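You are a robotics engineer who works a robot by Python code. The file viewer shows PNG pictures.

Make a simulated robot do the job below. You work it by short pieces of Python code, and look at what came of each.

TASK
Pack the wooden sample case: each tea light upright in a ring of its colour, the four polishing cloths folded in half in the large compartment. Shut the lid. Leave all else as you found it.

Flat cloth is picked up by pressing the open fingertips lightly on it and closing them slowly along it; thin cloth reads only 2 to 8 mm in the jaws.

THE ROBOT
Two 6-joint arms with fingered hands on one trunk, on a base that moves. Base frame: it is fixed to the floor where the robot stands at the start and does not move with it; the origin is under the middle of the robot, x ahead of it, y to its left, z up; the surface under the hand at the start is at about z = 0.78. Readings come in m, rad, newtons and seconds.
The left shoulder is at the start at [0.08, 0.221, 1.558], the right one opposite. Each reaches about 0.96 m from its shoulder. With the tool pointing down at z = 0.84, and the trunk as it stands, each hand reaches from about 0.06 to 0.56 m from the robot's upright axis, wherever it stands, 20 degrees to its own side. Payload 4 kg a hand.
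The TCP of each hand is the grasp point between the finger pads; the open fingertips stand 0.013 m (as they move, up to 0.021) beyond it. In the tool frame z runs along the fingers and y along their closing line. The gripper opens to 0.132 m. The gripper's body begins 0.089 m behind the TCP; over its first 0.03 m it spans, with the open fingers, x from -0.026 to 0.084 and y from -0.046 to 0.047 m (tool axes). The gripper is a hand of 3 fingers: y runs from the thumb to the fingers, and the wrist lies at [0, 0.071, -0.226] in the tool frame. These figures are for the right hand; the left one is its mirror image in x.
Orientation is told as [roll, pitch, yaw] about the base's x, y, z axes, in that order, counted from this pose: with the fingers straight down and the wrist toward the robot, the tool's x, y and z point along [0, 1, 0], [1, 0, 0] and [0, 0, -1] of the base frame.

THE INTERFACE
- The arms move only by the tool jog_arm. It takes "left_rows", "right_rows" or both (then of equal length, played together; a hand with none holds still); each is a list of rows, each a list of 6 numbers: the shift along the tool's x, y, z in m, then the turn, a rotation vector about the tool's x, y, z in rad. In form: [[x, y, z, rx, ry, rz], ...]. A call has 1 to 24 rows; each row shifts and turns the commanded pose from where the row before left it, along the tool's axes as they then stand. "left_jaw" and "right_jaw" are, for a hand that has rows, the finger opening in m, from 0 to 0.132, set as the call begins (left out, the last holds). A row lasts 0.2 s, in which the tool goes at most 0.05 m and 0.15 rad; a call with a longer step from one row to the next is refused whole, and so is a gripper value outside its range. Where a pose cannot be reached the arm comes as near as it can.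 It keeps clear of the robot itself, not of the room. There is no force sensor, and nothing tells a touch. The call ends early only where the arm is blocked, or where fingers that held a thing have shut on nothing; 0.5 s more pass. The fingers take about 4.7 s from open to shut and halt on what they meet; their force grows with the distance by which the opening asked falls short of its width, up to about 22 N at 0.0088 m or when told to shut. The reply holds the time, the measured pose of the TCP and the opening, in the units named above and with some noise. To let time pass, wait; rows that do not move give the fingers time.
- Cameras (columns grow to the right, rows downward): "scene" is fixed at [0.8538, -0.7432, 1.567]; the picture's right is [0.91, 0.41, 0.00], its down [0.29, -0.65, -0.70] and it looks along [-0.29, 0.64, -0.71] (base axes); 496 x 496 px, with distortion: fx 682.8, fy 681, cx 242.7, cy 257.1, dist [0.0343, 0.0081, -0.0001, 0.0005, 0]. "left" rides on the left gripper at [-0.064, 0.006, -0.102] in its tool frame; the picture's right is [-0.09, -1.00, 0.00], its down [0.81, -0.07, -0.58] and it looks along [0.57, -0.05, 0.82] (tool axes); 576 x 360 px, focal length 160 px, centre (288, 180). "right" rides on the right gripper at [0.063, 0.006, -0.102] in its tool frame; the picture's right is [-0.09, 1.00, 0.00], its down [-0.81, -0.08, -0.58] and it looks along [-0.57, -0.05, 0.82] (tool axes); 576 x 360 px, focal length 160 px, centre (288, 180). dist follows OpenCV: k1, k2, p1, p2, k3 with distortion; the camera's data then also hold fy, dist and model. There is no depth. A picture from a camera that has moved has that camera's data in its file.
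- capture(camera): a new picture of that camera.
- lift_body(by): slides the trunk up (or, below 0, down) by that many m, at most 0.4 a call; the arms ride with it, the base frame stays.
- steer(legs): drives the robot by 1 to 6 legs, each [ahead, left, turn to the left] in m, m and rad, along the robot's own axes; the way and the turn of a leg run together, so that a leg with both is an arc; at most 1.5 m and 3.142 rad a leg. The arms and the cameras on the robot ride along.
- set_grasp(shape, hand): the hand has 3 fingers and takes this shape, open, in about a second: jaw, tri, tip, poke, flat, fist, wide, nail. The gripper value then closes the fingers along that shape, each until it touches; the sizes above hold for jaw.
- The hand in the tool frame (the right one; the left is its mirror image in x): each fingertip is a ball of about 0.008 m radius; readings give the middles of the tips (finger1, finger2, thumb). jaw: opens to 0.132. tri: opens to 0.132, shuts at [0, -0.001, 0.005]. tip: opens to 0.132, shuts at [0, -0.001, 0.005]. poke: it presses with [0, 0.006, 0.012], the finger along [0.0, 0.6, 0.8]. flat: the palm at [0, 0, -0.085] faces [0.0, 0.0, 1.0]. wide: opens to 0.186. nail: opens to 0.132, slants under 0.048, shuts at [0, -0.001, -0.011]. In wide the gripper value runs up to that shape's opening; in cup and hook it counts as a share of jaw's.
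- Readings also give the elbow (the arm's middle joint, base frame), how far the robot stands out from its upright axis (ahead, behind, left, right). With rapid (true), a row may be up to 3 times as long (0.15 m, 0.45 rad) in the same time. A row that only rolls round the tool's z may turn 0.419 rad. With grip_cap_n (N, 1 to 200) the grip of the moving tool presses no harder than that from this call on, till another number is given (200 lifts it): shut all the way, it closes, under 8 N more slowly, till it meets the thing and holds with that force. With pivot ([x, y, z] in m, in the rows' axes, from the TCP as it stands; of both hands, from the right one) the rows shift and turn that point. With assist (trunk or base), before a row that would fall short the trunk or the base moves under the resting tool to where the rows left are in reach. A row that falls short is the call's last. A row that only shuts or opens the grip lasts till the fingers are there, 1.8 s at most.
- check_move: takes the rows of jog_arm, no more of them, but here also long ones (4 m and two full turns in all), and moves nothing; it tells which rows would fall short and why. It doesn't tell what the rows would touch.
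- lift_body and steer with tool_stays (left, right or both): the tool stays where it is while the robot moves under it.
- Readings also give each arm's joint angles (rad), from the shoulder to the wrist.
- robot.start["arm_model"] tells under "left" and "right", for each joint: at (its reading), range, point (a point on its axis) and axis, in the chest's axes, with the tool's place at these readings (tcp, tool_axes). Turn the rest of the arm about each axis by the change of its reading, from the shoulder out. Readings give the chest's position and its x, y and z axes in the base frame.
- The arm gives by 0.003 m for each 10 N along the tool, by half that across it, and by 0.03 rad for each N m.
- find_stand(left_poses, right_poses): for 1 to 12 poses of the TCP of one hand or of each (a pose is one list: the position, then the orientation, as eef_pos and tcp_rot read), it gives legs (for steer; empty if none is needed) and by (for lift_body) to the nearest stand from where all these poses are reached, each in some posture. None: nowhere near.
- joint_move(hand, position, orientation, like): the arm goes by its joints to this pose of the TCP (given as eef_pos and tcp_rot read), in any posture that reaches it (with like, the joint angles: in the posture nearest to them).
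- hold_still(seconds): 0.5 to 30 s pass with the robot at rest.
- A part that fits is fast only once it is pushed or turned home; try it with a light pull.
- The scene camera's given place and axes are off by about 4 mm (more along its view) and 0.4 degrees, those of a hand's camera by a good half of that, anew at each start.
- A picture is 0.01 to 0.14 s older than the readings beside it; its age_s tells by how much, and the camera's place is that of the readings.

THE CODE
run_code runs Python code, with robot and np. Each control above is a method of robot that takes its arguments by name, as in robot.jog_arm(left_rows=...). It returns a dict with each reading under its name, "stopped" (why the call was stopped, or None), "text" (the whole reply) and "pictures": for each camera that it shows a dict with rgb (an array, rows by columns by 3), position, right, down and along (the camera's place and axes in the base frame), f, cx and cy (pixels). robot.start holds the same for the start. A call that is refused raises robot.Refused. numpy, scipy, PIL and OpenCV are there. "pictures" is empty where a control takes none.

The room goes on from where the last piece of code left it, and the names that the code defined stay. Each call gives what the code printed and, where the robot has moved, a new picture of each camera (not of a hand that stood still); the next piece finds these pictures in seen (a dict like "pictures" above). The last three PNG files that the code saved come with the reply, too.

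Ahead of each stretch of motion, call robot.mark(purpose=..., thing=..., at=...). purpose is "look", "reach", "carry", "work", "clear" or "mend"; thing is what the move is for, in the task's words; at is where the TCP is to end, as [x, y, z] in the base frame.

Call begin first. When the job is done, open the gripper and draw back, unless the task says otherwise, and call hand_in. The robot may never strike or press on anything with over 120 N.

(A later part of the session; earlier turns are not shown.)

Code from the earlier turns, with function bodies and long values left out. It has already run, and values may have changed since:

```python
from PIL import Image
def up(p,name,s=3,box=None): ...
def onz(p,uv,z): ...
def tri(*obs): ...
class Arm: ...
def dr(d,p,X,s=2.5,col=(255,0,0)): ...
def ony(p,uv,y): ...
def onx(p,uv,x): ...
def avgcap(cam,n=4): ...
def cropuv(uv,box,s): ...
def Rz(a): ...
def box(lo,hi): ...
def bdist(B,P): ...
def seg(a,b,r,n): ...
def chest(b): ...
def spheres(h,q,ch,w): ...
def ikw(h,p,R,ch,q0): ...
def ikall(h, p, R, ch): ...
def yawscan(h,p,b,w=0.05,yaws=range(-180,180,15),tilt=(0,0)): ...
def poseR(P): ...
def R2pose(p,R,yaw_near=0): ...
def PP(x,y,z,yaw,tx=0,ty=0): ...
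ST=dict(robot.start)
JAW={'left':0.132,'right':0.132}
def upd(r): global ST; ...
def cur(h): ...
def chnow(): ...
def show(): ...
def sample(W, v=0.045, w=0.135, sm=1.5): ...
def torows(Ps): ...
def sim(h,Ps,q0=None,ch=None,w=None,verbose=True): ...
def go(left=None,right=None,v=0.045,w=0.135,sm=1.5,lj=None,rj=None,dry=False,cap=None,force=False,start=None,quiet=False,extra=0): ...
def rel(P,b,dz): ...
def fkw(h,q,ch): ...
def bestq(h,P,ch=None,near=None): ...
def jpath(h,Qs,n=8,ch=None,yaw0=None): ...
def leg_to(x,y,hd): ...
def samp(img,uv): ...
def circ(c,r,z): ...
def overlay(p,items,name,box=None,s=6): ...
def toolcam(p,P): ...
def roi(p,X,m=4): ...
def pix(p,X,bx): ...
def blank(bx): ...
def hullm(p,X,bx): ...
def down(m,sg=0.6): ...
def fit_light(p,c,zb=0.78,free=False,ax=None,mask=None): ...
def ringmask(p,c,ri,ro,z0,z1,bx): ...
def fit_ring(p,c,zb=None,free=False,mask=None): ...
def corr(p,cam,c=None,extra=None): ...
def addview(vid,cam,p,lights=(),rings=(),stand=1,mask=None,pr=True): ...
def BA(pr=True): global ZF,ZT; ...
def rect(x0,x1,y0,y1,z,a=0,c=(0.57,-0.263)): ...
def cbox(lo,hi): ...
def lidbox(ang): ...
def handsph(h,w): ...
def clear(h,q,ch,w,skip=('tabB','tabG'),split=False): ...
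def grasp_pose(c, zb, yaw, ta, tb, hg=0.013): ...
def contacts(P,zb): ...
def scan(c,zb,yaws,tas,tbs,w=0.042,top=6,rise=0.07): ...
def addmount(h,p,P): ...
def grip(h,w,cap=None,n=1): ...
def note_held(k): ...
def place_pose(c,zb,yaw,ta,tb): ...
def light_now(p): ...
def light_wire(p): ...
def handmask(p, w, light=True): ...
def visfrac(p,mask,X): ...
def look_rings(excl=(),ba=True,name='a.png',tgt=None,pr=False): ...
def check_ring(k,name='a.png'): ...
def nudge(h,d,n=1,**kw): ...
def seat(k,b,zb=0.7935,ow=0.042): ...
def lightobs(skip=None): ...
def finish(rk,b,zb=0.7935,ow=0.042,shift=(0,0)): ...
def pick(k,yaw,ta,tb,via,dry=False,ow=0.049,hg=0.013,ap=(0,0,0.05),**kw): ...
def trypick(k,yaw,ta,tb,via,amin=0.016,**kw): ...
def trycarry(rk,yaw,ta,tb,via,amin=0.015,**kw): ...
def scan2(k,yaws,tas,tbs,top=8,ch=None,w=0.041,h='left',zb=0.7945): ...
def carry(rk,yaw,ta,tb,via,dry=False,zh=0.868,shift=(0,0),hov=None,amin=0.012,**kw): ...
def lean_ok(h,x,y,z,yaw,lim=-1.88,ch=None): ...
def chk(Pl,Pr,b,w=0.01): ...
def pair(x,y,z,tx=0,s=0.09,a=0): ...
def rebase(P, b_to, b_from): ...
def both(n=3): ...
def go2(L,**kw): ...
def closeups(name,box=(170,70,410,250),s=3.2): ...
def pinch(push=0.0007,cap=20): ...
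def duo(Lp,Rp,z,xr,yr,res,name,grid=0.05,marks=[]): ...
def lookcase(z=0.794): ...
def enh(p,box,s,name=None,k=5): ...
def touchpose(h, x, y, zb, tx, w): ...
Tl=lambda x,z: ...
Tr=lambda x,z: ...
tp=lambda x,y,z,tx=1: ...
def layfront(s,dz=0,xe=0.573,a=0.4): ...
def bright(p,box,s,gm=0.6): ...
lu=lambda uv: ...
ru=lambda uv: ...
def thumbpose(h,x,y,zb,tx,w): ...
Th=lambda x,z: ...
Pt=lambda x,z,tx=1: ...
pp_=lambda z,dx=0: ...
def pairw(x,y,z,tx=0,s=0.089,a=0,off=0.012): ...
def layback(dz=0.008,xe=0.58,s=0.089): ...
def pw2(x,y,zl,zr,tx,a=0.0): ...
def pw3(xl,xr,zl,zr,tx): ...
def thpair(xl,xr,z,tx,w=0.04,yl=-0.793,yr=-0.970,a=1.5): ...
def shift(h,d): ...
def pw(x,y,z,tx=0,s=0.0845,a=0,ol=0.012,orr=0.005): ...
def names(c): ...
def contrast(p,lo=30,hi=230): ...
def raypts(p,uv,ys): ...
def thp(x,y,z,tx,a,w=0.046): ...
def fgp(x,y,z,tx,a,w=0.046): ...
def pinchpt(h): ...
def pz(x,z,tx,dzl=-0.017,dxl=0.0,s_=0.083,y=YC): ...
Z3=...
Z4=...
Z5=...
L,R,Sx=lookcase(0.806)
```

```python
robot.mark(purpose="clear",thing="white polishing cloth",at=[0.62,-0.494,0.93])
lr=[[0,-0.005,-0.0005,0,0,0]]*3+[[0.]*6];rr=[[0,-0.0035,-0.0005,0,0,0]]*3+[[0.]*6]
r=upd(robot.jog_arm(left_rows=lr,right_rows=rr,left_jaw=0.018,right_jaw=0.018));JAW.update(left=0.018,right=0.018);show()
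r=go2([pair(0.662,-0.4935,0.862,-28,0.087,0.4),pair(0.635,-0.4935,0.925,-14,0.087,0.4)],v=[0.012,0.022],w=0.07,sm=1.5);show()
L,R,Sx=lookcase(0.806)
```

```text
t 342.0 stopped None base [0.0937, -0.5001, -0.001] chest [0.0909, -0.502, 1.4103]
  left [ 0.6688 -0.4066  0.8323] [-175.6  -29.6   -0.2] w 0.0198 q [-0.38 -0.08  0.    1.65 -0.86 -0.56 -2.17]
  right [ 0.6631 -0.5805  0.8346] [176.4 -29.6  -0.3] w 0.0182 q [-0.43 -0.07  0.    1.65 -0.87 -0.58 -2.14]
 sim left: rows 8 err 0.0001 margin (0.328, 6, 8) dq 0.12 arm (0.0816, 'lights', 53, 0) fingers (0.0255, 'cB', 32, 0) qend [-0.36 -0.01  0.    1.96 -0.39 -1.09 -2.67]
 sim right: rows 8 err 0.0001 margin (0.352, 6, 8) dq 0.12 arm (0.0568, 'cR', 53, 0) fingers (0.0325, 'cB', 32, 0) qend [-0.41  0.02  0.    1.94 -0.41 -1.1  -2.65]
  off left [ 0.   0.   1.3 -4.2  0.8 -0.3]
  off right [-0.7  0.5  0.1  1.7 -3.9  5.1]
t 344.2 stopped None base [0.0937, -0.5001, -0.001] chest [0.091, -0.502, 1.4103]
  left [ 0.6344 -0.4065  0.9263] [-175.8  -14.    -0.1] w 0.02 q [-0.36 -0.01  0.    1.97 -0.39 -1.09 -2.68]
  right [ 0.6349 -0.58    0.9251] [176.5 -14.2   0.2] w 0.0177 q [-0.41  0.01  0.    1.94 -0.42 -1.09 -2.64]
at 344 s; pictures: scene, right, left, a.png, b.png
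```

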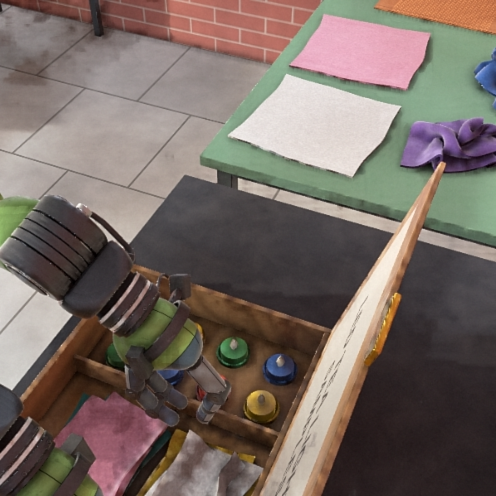

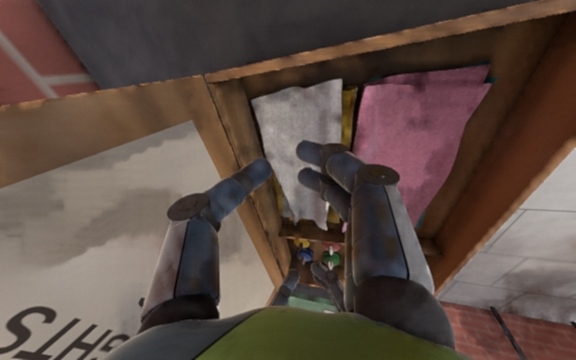

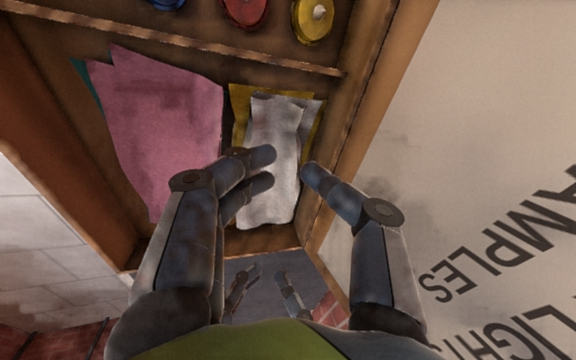

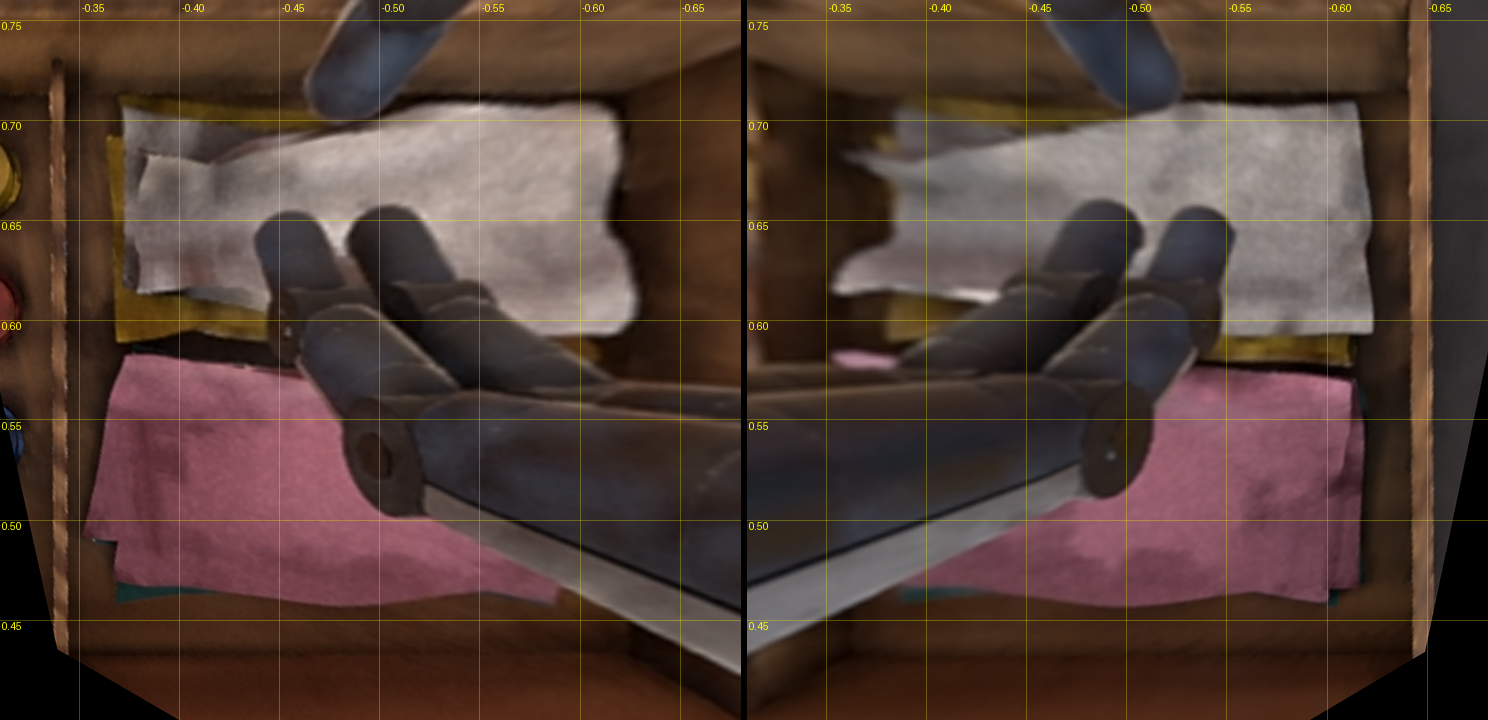

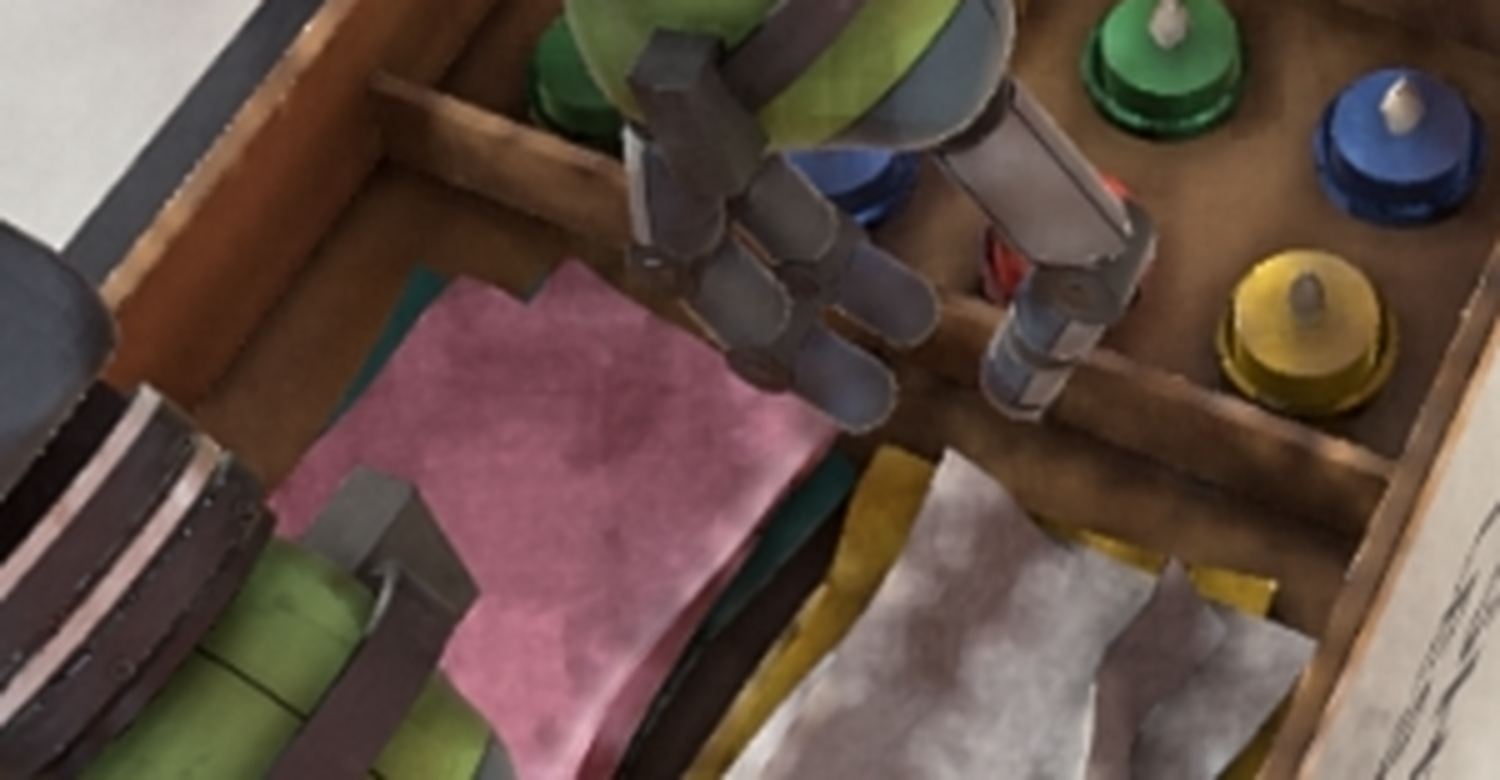

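```python
L,R=both(8);Sx=corr(avgcap('scene',5),'scene')
a=overlay(contrast(L,30,220),[],None,(225,75,335,165),7.5);b=overlay(contrast(R,30,220),[],None,(255,180,355,260),7.5)
K=Image.new('RGB',(a.width+b.width,a.height));K.paste(a,(0,0));K.paste(b,(a.width,0));K.save('a.png')
up(contrast(Sx,20,220),'b.png',11,(160,420,280,496))
print('ridge',tri((Sx,(234.8,452)),(L,(304,109))),'fold',tri((Sx,(189.5,429.8)),(L,(251,96))),'NL',tri((Sx,(263.5,468)),(L,(322,100))))
```

```text
ridge (array([ 0.6768, -0.3815,  0.823 ]), [0.0003, 0.0003]) fold (array([ 0.6129, -0.3758,  0.8203]), [0.0004, 0.0004]) NL (array([ 0.7112, -0.3725,  0.7946]), [0.0006, 0.0006])
at 344 s; pictures: a.png, b.png
```

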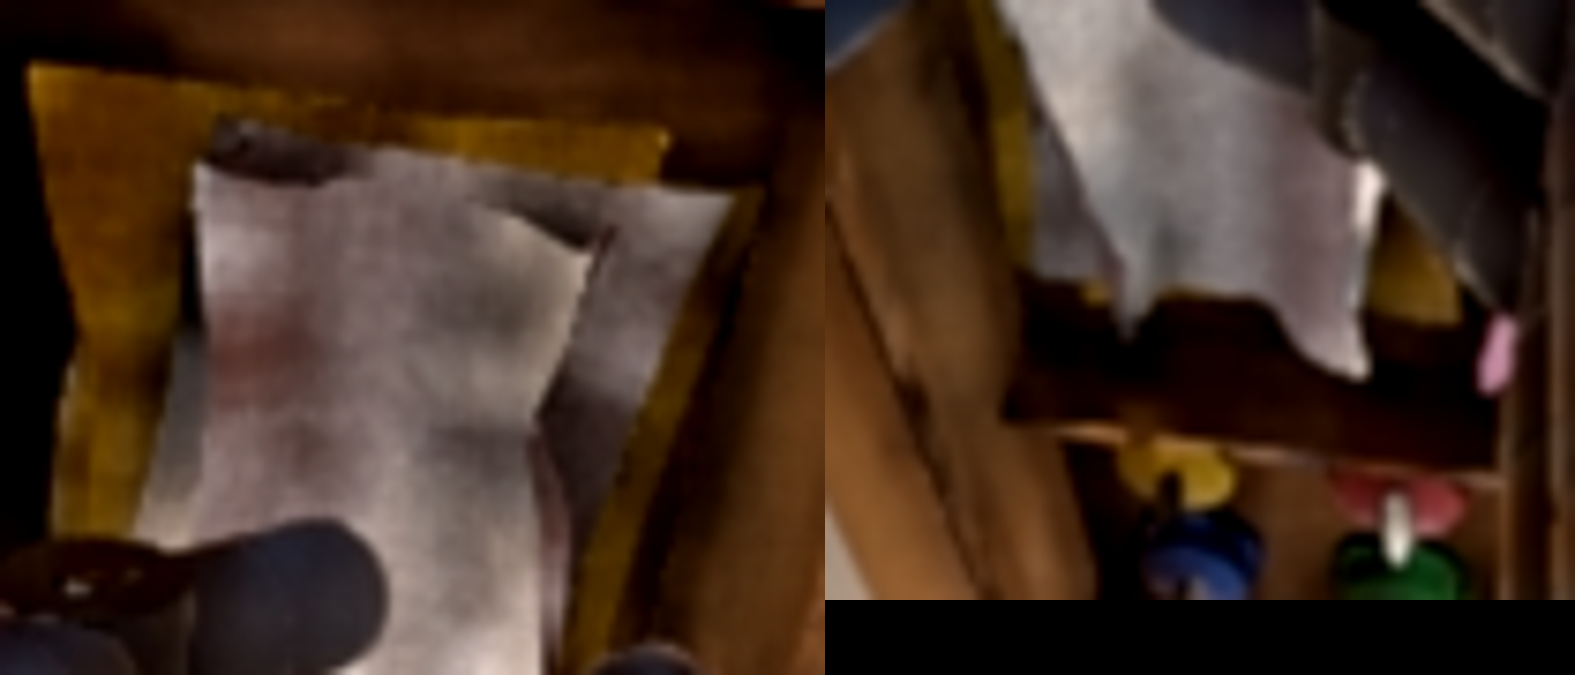

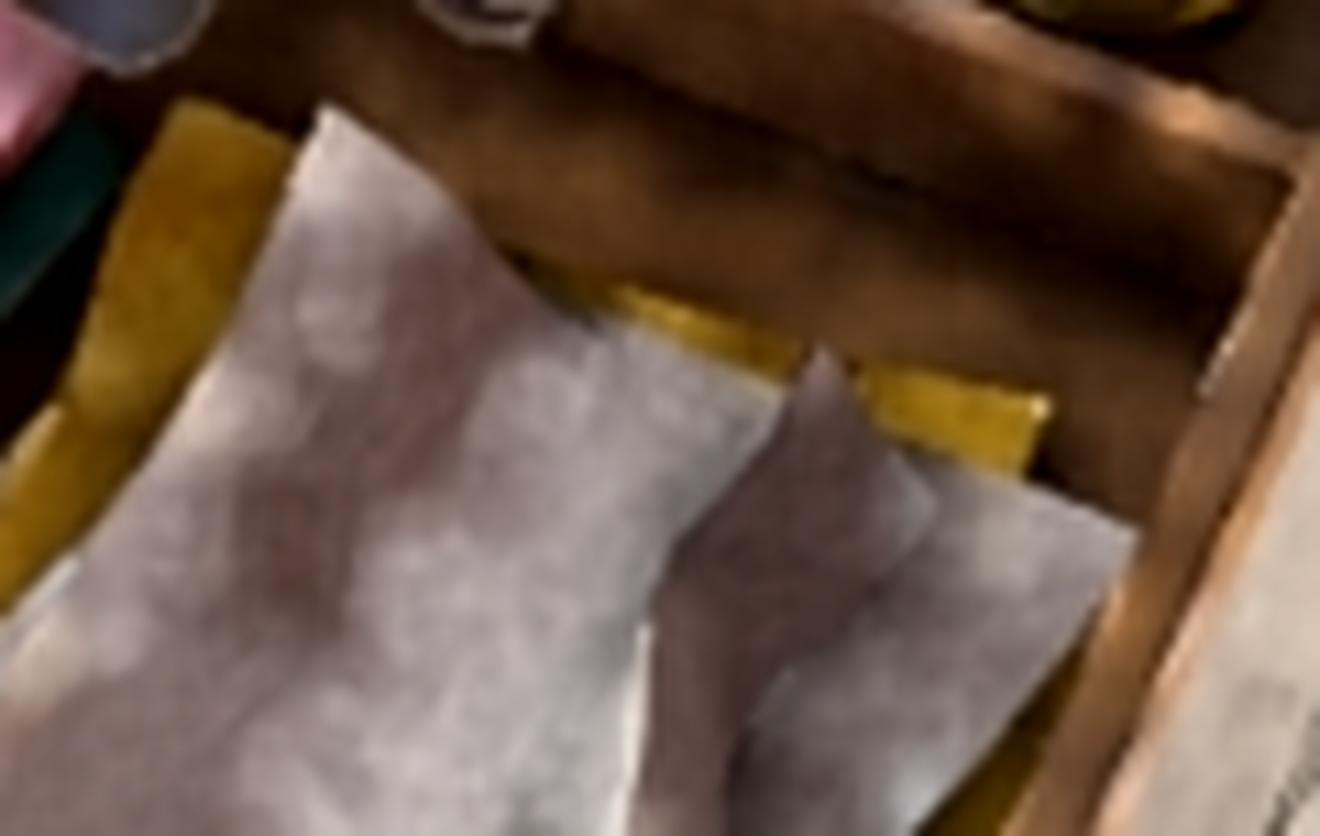

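```python
for uv in [(160,474),(146,495)]: print([np.round(onz(Sx,uv,z),3) for z in (0.805,0.815,0.825)])
def fg2(xl,xr,z,tx,yl=-0.397,yr=-0.512,w=0.019):
    out=[]
    for P,x,y in zip(pair(0.7,-0.5,0.8,tx,0.09,0.4),(xl,xr),(yl,yr)):
        P=P.copy();P[:3]=np.array([x,y,z])-poseR(P)@np.array([0,(w/2+0.0075),0.005]);out.append(P)
    return tuple(out)
PAT=[fg2(0.632,0.624,0.85,-20),fg2(0.628,0.619,0.829,-22),fg2(0.617,0.609,0.8118,-22)]
Ps=go2(PAT,v=[0.022,0.012,0.006],w=0.07,sm=1.2,dry=True)
ch=chnow();sl=spheres('left',sim('left',Ps['left'],verbose=False)['q'],ch,0.019);sr=spheres('right',sim('right',Ps['right'],verbose=False)['q'],ch,0.019)
print(type(sl),np.shape(sl[0]) if isinstance(sl,tuple) else np.shape(sl))
rows={h:torows(Ps[h]) for h in Ps}
print(robot.check_move(left_rows=rows['left'],right_rows=rows['right'])['text'][:600])
```

```text
[array([ 0.603, -0.435,  0.805]), array([ 0.606, -0.439,  0.815]), array([ 0.609, -0.443,  0.825])]
[array([ 0.6  , -0.465,  0.805]), array([ 0.604, -0.468,  0.815]), array([ 0.607, -0.472,  0.825])]
 sim left: rows 11 err 0.0001 margin (0.331, 6, 1) dq 0.07 arm (0.0782, 'lights', 53, 11) fingers (0.0354, 'div', 16, 8) qend [-0.36 -0.13  0.    1.73 -0.63 -0.66 -2.38]
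 sim right: rows 11 err 0.0001 margin (0.383, 6, 1) dq 0.09 arm (0.0771, 'cR', 53, 11) fingers (0.058, 'cB', 32, 5) qend [-0.62 -0.02  0.    1.62 -0.83 -0.82 -2.12]
<class 'numpy.ndarray'> (81, 4)
every row is in reach
left fingertips at the last pose, as now bent (base frame): [[0.617, -0.386, 0.811], [0.619, -0.41, 0.812], [0.65, -0.395, 0.825]]
right fingertips at the last pose, as now bent (base frame): [[0.609, -0.524, 0.81], [0.611, -0.5, 0.811], [0.642, -0.514, 0.826]]
at 344 s; pictures: scene
```

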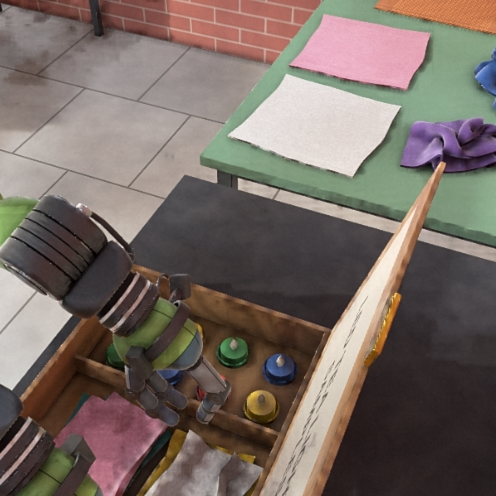

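```python
def lean(P,deg,tipl):
    tip=P[:3]+poseR(P)@tipl;Q=P.copy();Q[5]+=np.radians(deg);Q[:3]=tip-poseR(Q)@tipl;return Q
tl=np.array([0,0.017,0.005])
PAT=[(l,lean(r_,-5,tl)) for l,r_ in [fg2(0.632,0.624,0.85,-20,yr=-0.518),fg2(0.628,0.619,0.829,-22,yr=-0.518),fg2(0.617,0.609,0.8122,-22,yr=-0.518)]]
Ps=go2(PAT,v=[0.022,0.012,0.006],w=0.07,sm=1.2,dry=True,quiet=True)
ql=sim('left',Ps['left'],verbose=False)['Q'];qr=sim('right',Ps['right'],verbose=False)['Q'];m=9
for q1,q2 in zip(ql,qr):
    A_=spheres('left',q1,ch,0.019);B_=spheres('right',q2,ch,0.019);d_=np.linalg.norm(A_[:,None,:3]-B_[None,:,:3],axis=2)-A_[:,None,3]-B_[None,:,3];m=min(m,d_.min())
print('arm-arm',m)
assert m>0.005
robot.mark(purpose="work",thing="white polishing cloth",at=[0.63,-0.457,0.822])
r=go2(PAT,v=[0.022,0.012,0.006],w=0.07,sm=1.2);show()
L,R,Sx=lookcase(0.804)
```

```text
arm-arm 0.021692075750521567
 sim left: rows 11 err 0.0001 margin (0.331, 6, 1) dq 0.07 arm (0.0786, 'lights', 53, 11) fingers (0.0354, 'div', 16, 8) qend [-0.36 -0.13  0.    1.73 -0.63 -0.67 -2.38]
 sim right: rows 11 err 0.0002 margin (0.38, 6, 1) dq 0.08 arm (0.0626, 'cR', 53, 11) fingers (0.0579, 'cB', 32, 5) qend [-0.56 -0.06  0.    1.66 -0.74 -0.73 -2.15]
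  off left [ 0.6 -0.3 -0.3 -1.3 -3.8 -1.9]
  off right [ 0.5  0.5  0.   1.4  1.3 -7.7]
t 346.9 stopped None base [0.0937, -0.5001, -0.001] chest [0.0908, -0.502, 1.4103]
  left [ 0.6314 -0.396   0.8229] [-175.7  -22.2   -0.3] w 0.02 q [-0.37 -0.13  0.    1.73 -0.65 -0.66 -2.37]
  right [ 0.6234 -0.5193  0.8231] [176.5 -21.9  -5.6] w 0.0177 q [-0.56 -0.06  0.    1.66 -0.73 -0.73 -2.15]
at 347 s; pictures: scene, right, left, a.png, b.png
```

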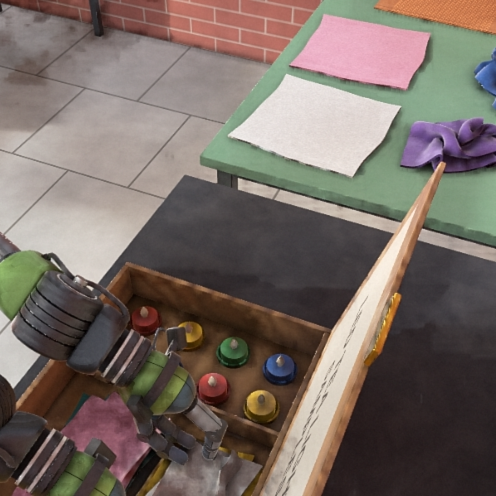

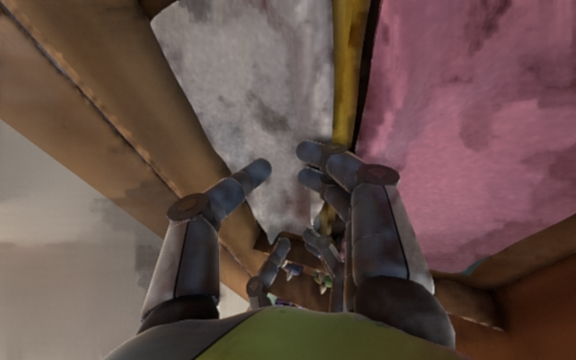

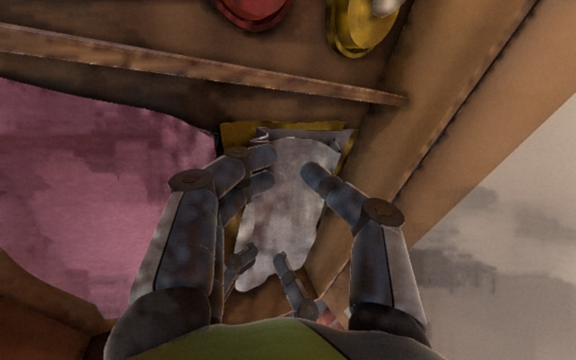

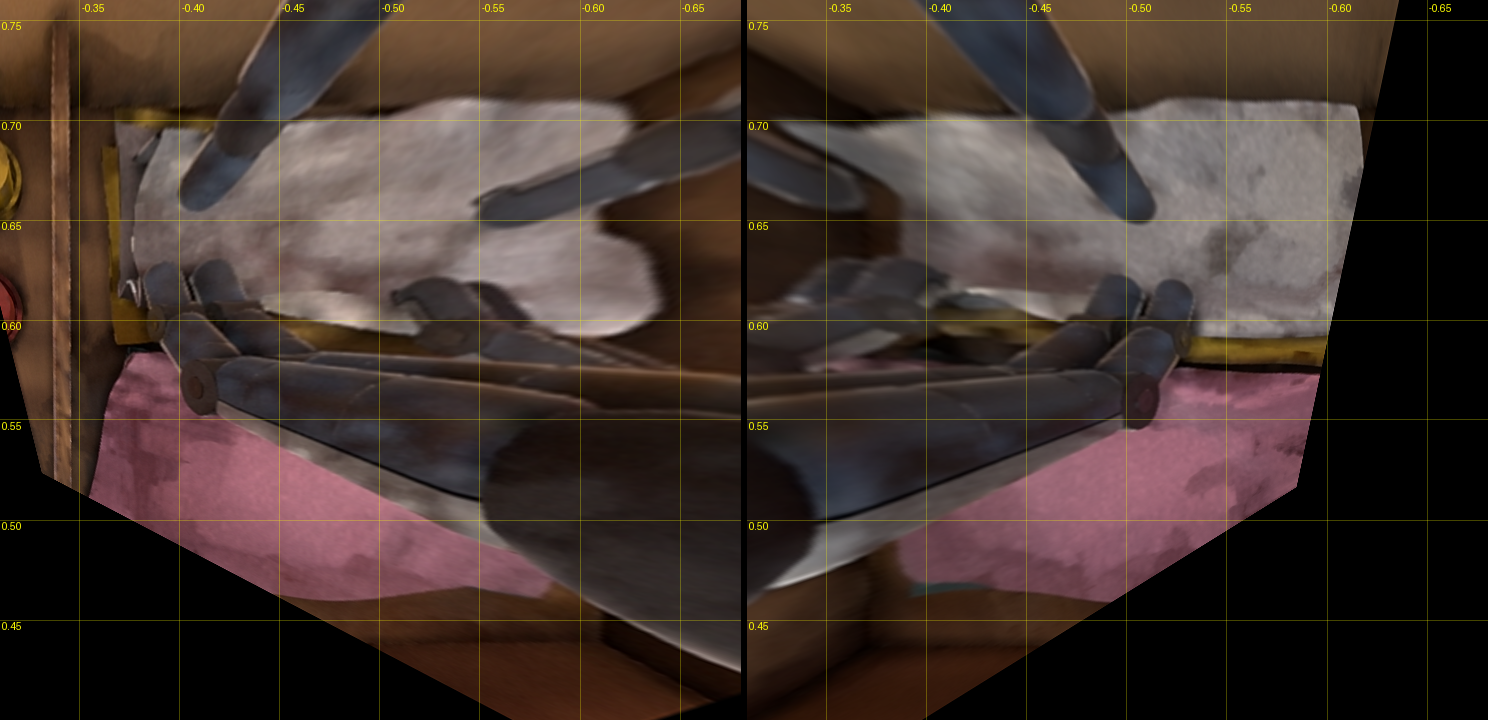

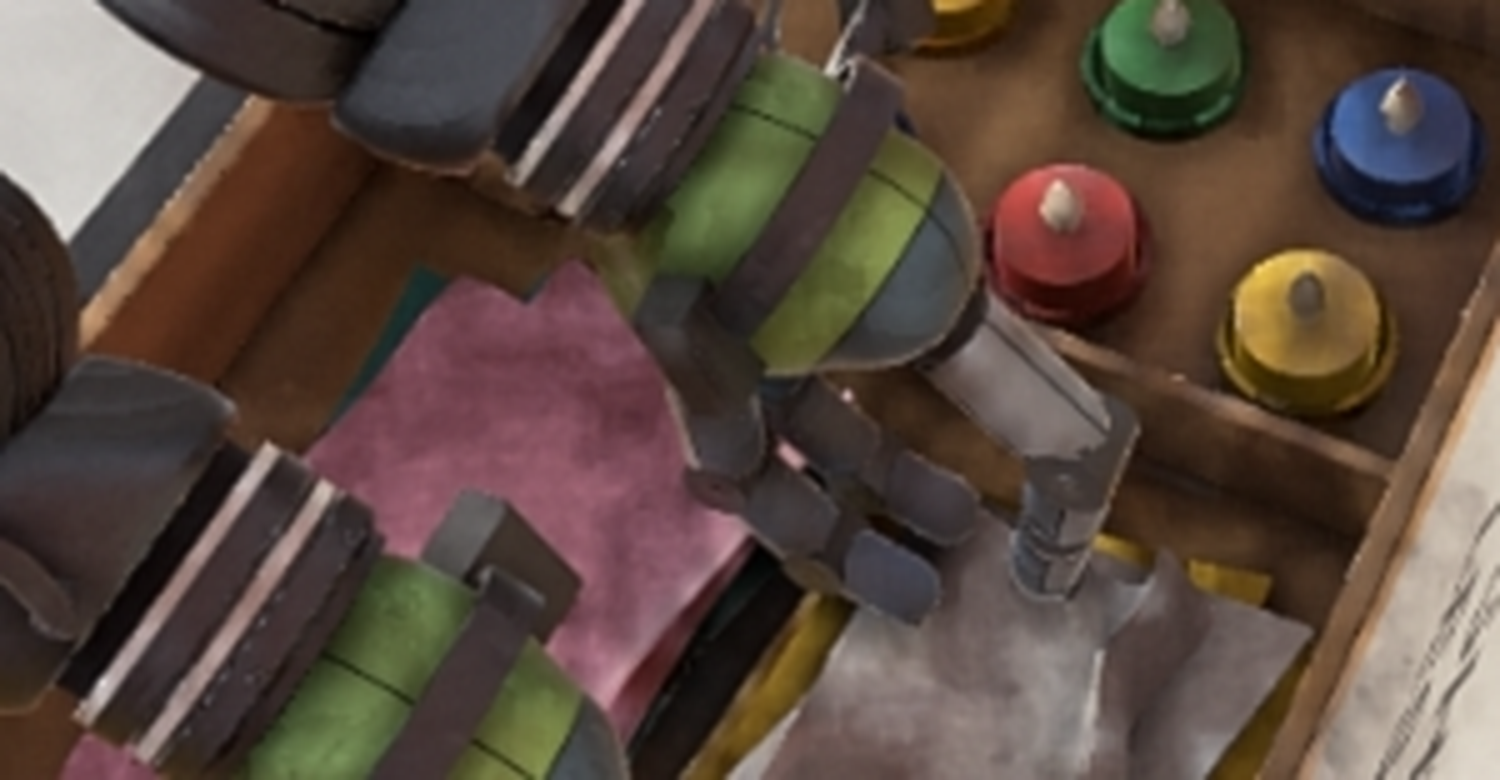

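```python
r=go([shift('left',np.array([-0.014,0,-0.0005]))],[shift('right',np.array([-0.006,0,-0.0003]))],v=0.004,w=0.07,sm=0.8);show()
L,R,Sx=lookcase(0.804)
```

```text
sim left: rows 5 err 0.0000 margin (0.63, 6, 1) dq 0.01 arm (0.0778, 'lights', 53, 4) fingers (0.0355, 'div', 16, 3) qend [-0.38 -0.16  0.    1.76 -0.66 -0.67 -2.35]
 sim right: rows 5 err 0.0000 margin (0.849, 6, 1) dq 0.00 arm (0.0618, 'cR', 53, 5) fingers (0.0681, 'cB', 40, 0) qend [-0.56 -0.07  0.    1.67 -0.73 -0.73 -2.14]
  off left [-0.3 -0.6  0.5  0.  -0.   0. ]
  off right [-0.5 -0.1  0.1  1.8  0.2  0.3]
t 348.4 stopped None base [0.0937, -0.5001, -0.001] chest [0.0907, -0.502, 1.4103]
  left [ 0.6171 -0.3966  0.8229] [-175.7  -22.2   -0.3] w 0.0195 q [-0.38 -0.17  0.    1.76 -0.66 -0.67 -2.34]
  right [ 0.6169 -0.5194  0.8229] [176.6 -21.9  -5.6] w 0.0177 q [-0.57 -0.08  0.    1.68 -0.74 -0.73 -2.14]
at 348 s; pictures: scene, right, left, a.png, b.png
```

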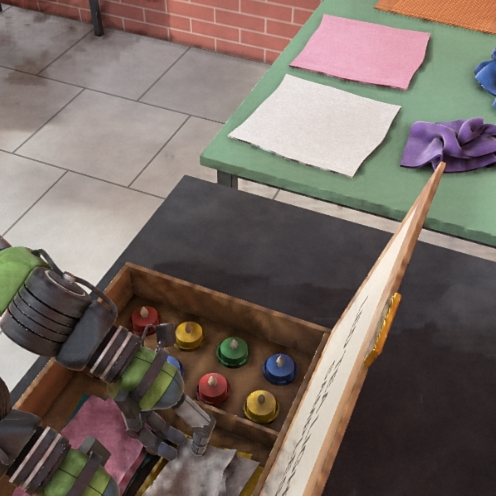

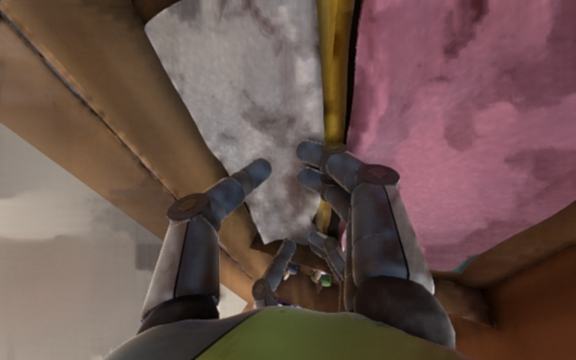

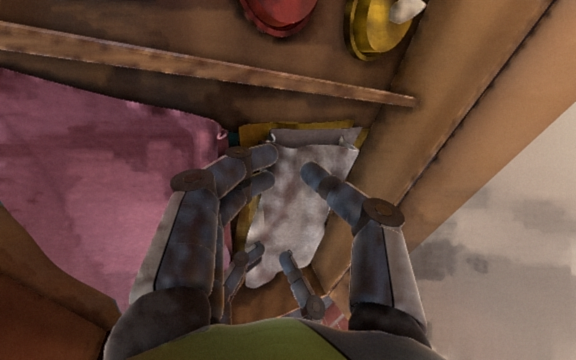

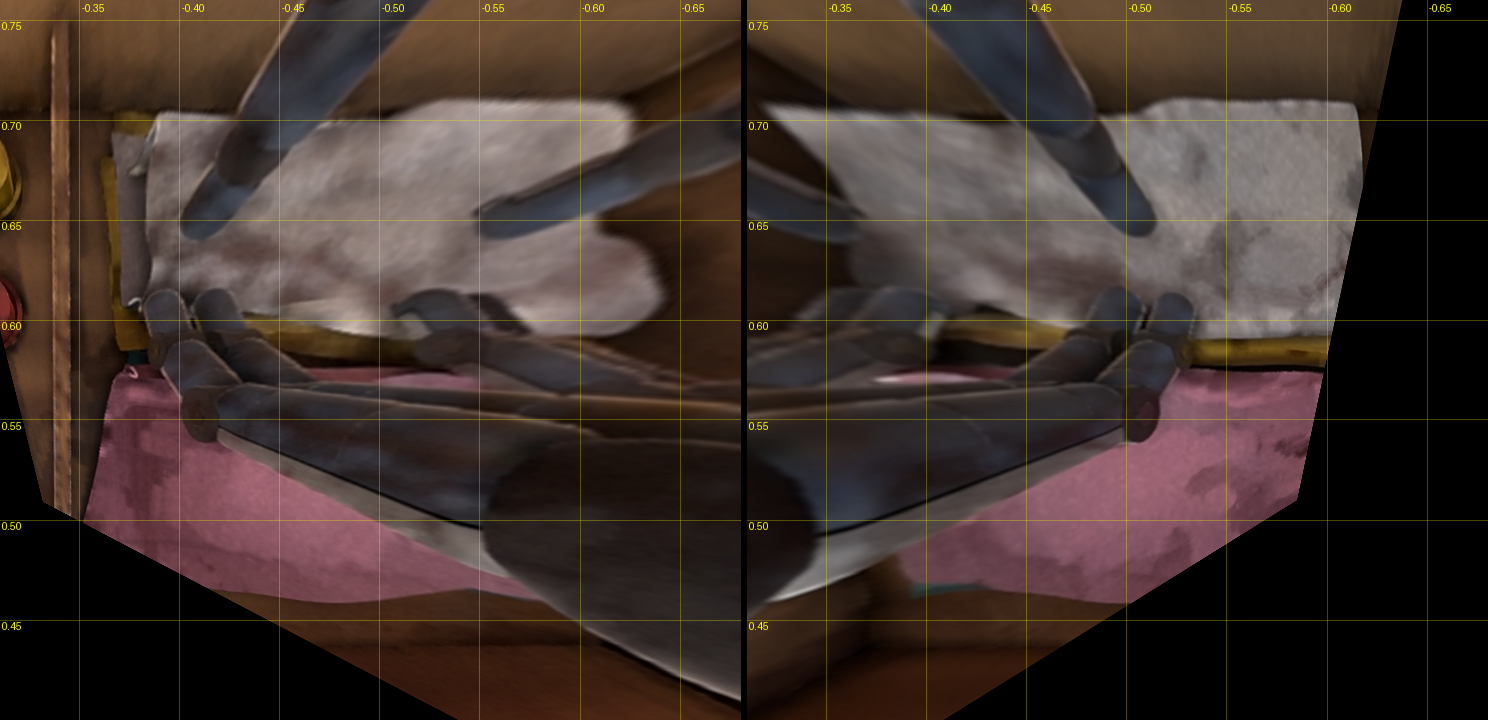

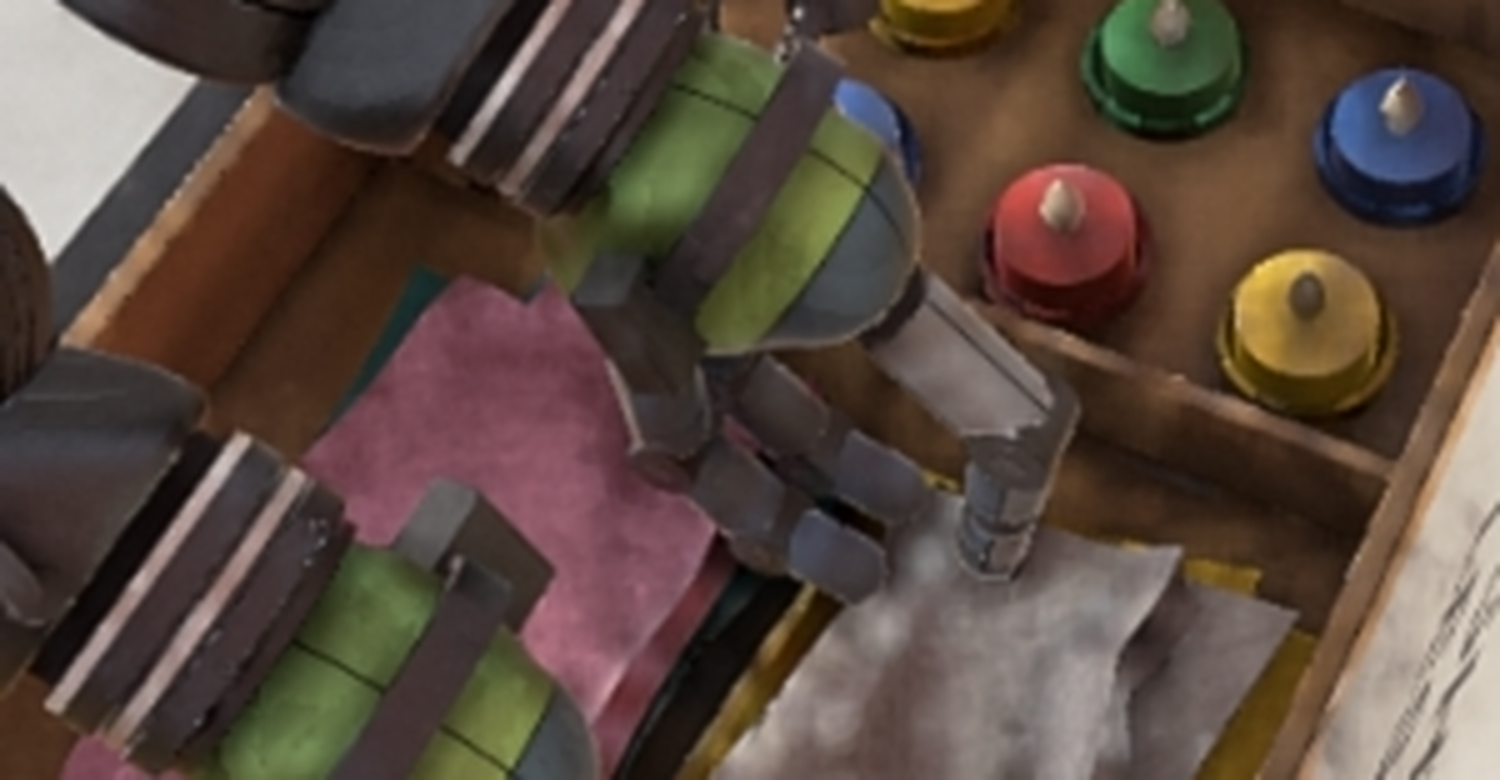

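```python
robot.mark(purpose="clear",thing="white polishing cloth",at=[0.62,-0.48,0.92])
l1,r1=shift('left',np.array([0.001,0,0.03])),shift('right',np.array([0.001,0,0.03]))
l2,r2=pair(0.63,-0.49,0.925,-10,0.087,0.4)
r=go([l1,l2],[r1,r2],v=[0.012,0.022],w=0.07,sm=1.5,lj=0.045,rj=0.045);show()
L,R,Sx=lookcase(0.804)
a=overlay(contrast(L,30,220),[],None,(225,75,335,165),7.5);b=overlay(contrast(R,30,220),[],None,(255,180,355,260),7.5)
K=Image.new('RGB',(a.width+b.width,a.height));K.paste(a,(0,0));K.paste(b,(a.width,0));K.save('c.png')
up(contrast(Sx,20,220),'b.png',9,(130,400,280,496))
```

```text
sim left: rows 9 err 0.0001 margin (0.287, 6, 9) dq 0.09 arm (0.0783, 'lights', 53, 0) fingers (0.0369, 'div', 20, 0) qend [-0.34  0.02  0.    1.96 -0.34 -1.17 -2.72]
 sim right: rows 9 err 0.0002 margin (0.326, 6, 9) dq 0.11 arm (0.0619, 'cR', 53, 0) fingers (0.0644, 'cB', 32, 4) qend [-0.41  0.05  0.    1.92 -0.37 -1.18 -2.68]
  off left [-0.3  0.7 -0.6 -1.2  5.1  0.3]
  off right [-0.1 -0.1  0.1  1.3  1.1  0. ]
t 350.8 stopped None base [0.0937, -0.5001, -0.001] chest [0.0909, -0.5021, 1.4103]
  left [ 0.6291 -0.4023  0.9244] [-175.7   -9.7   -0.1] w 0.046 q [-0.34  0.01  0.    1.96 -0.34 -1.17 -2.71]
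  right [ 0.6305 -0.5771  0.9251] [176.5  -9.9  -0.1] w 0.0437 q [-0.41  0.04  0.    1.93 -0.37 -1.18 -2.68]
at 351 s; pictures: scene, right, left, a.png, c.png, b.png
```

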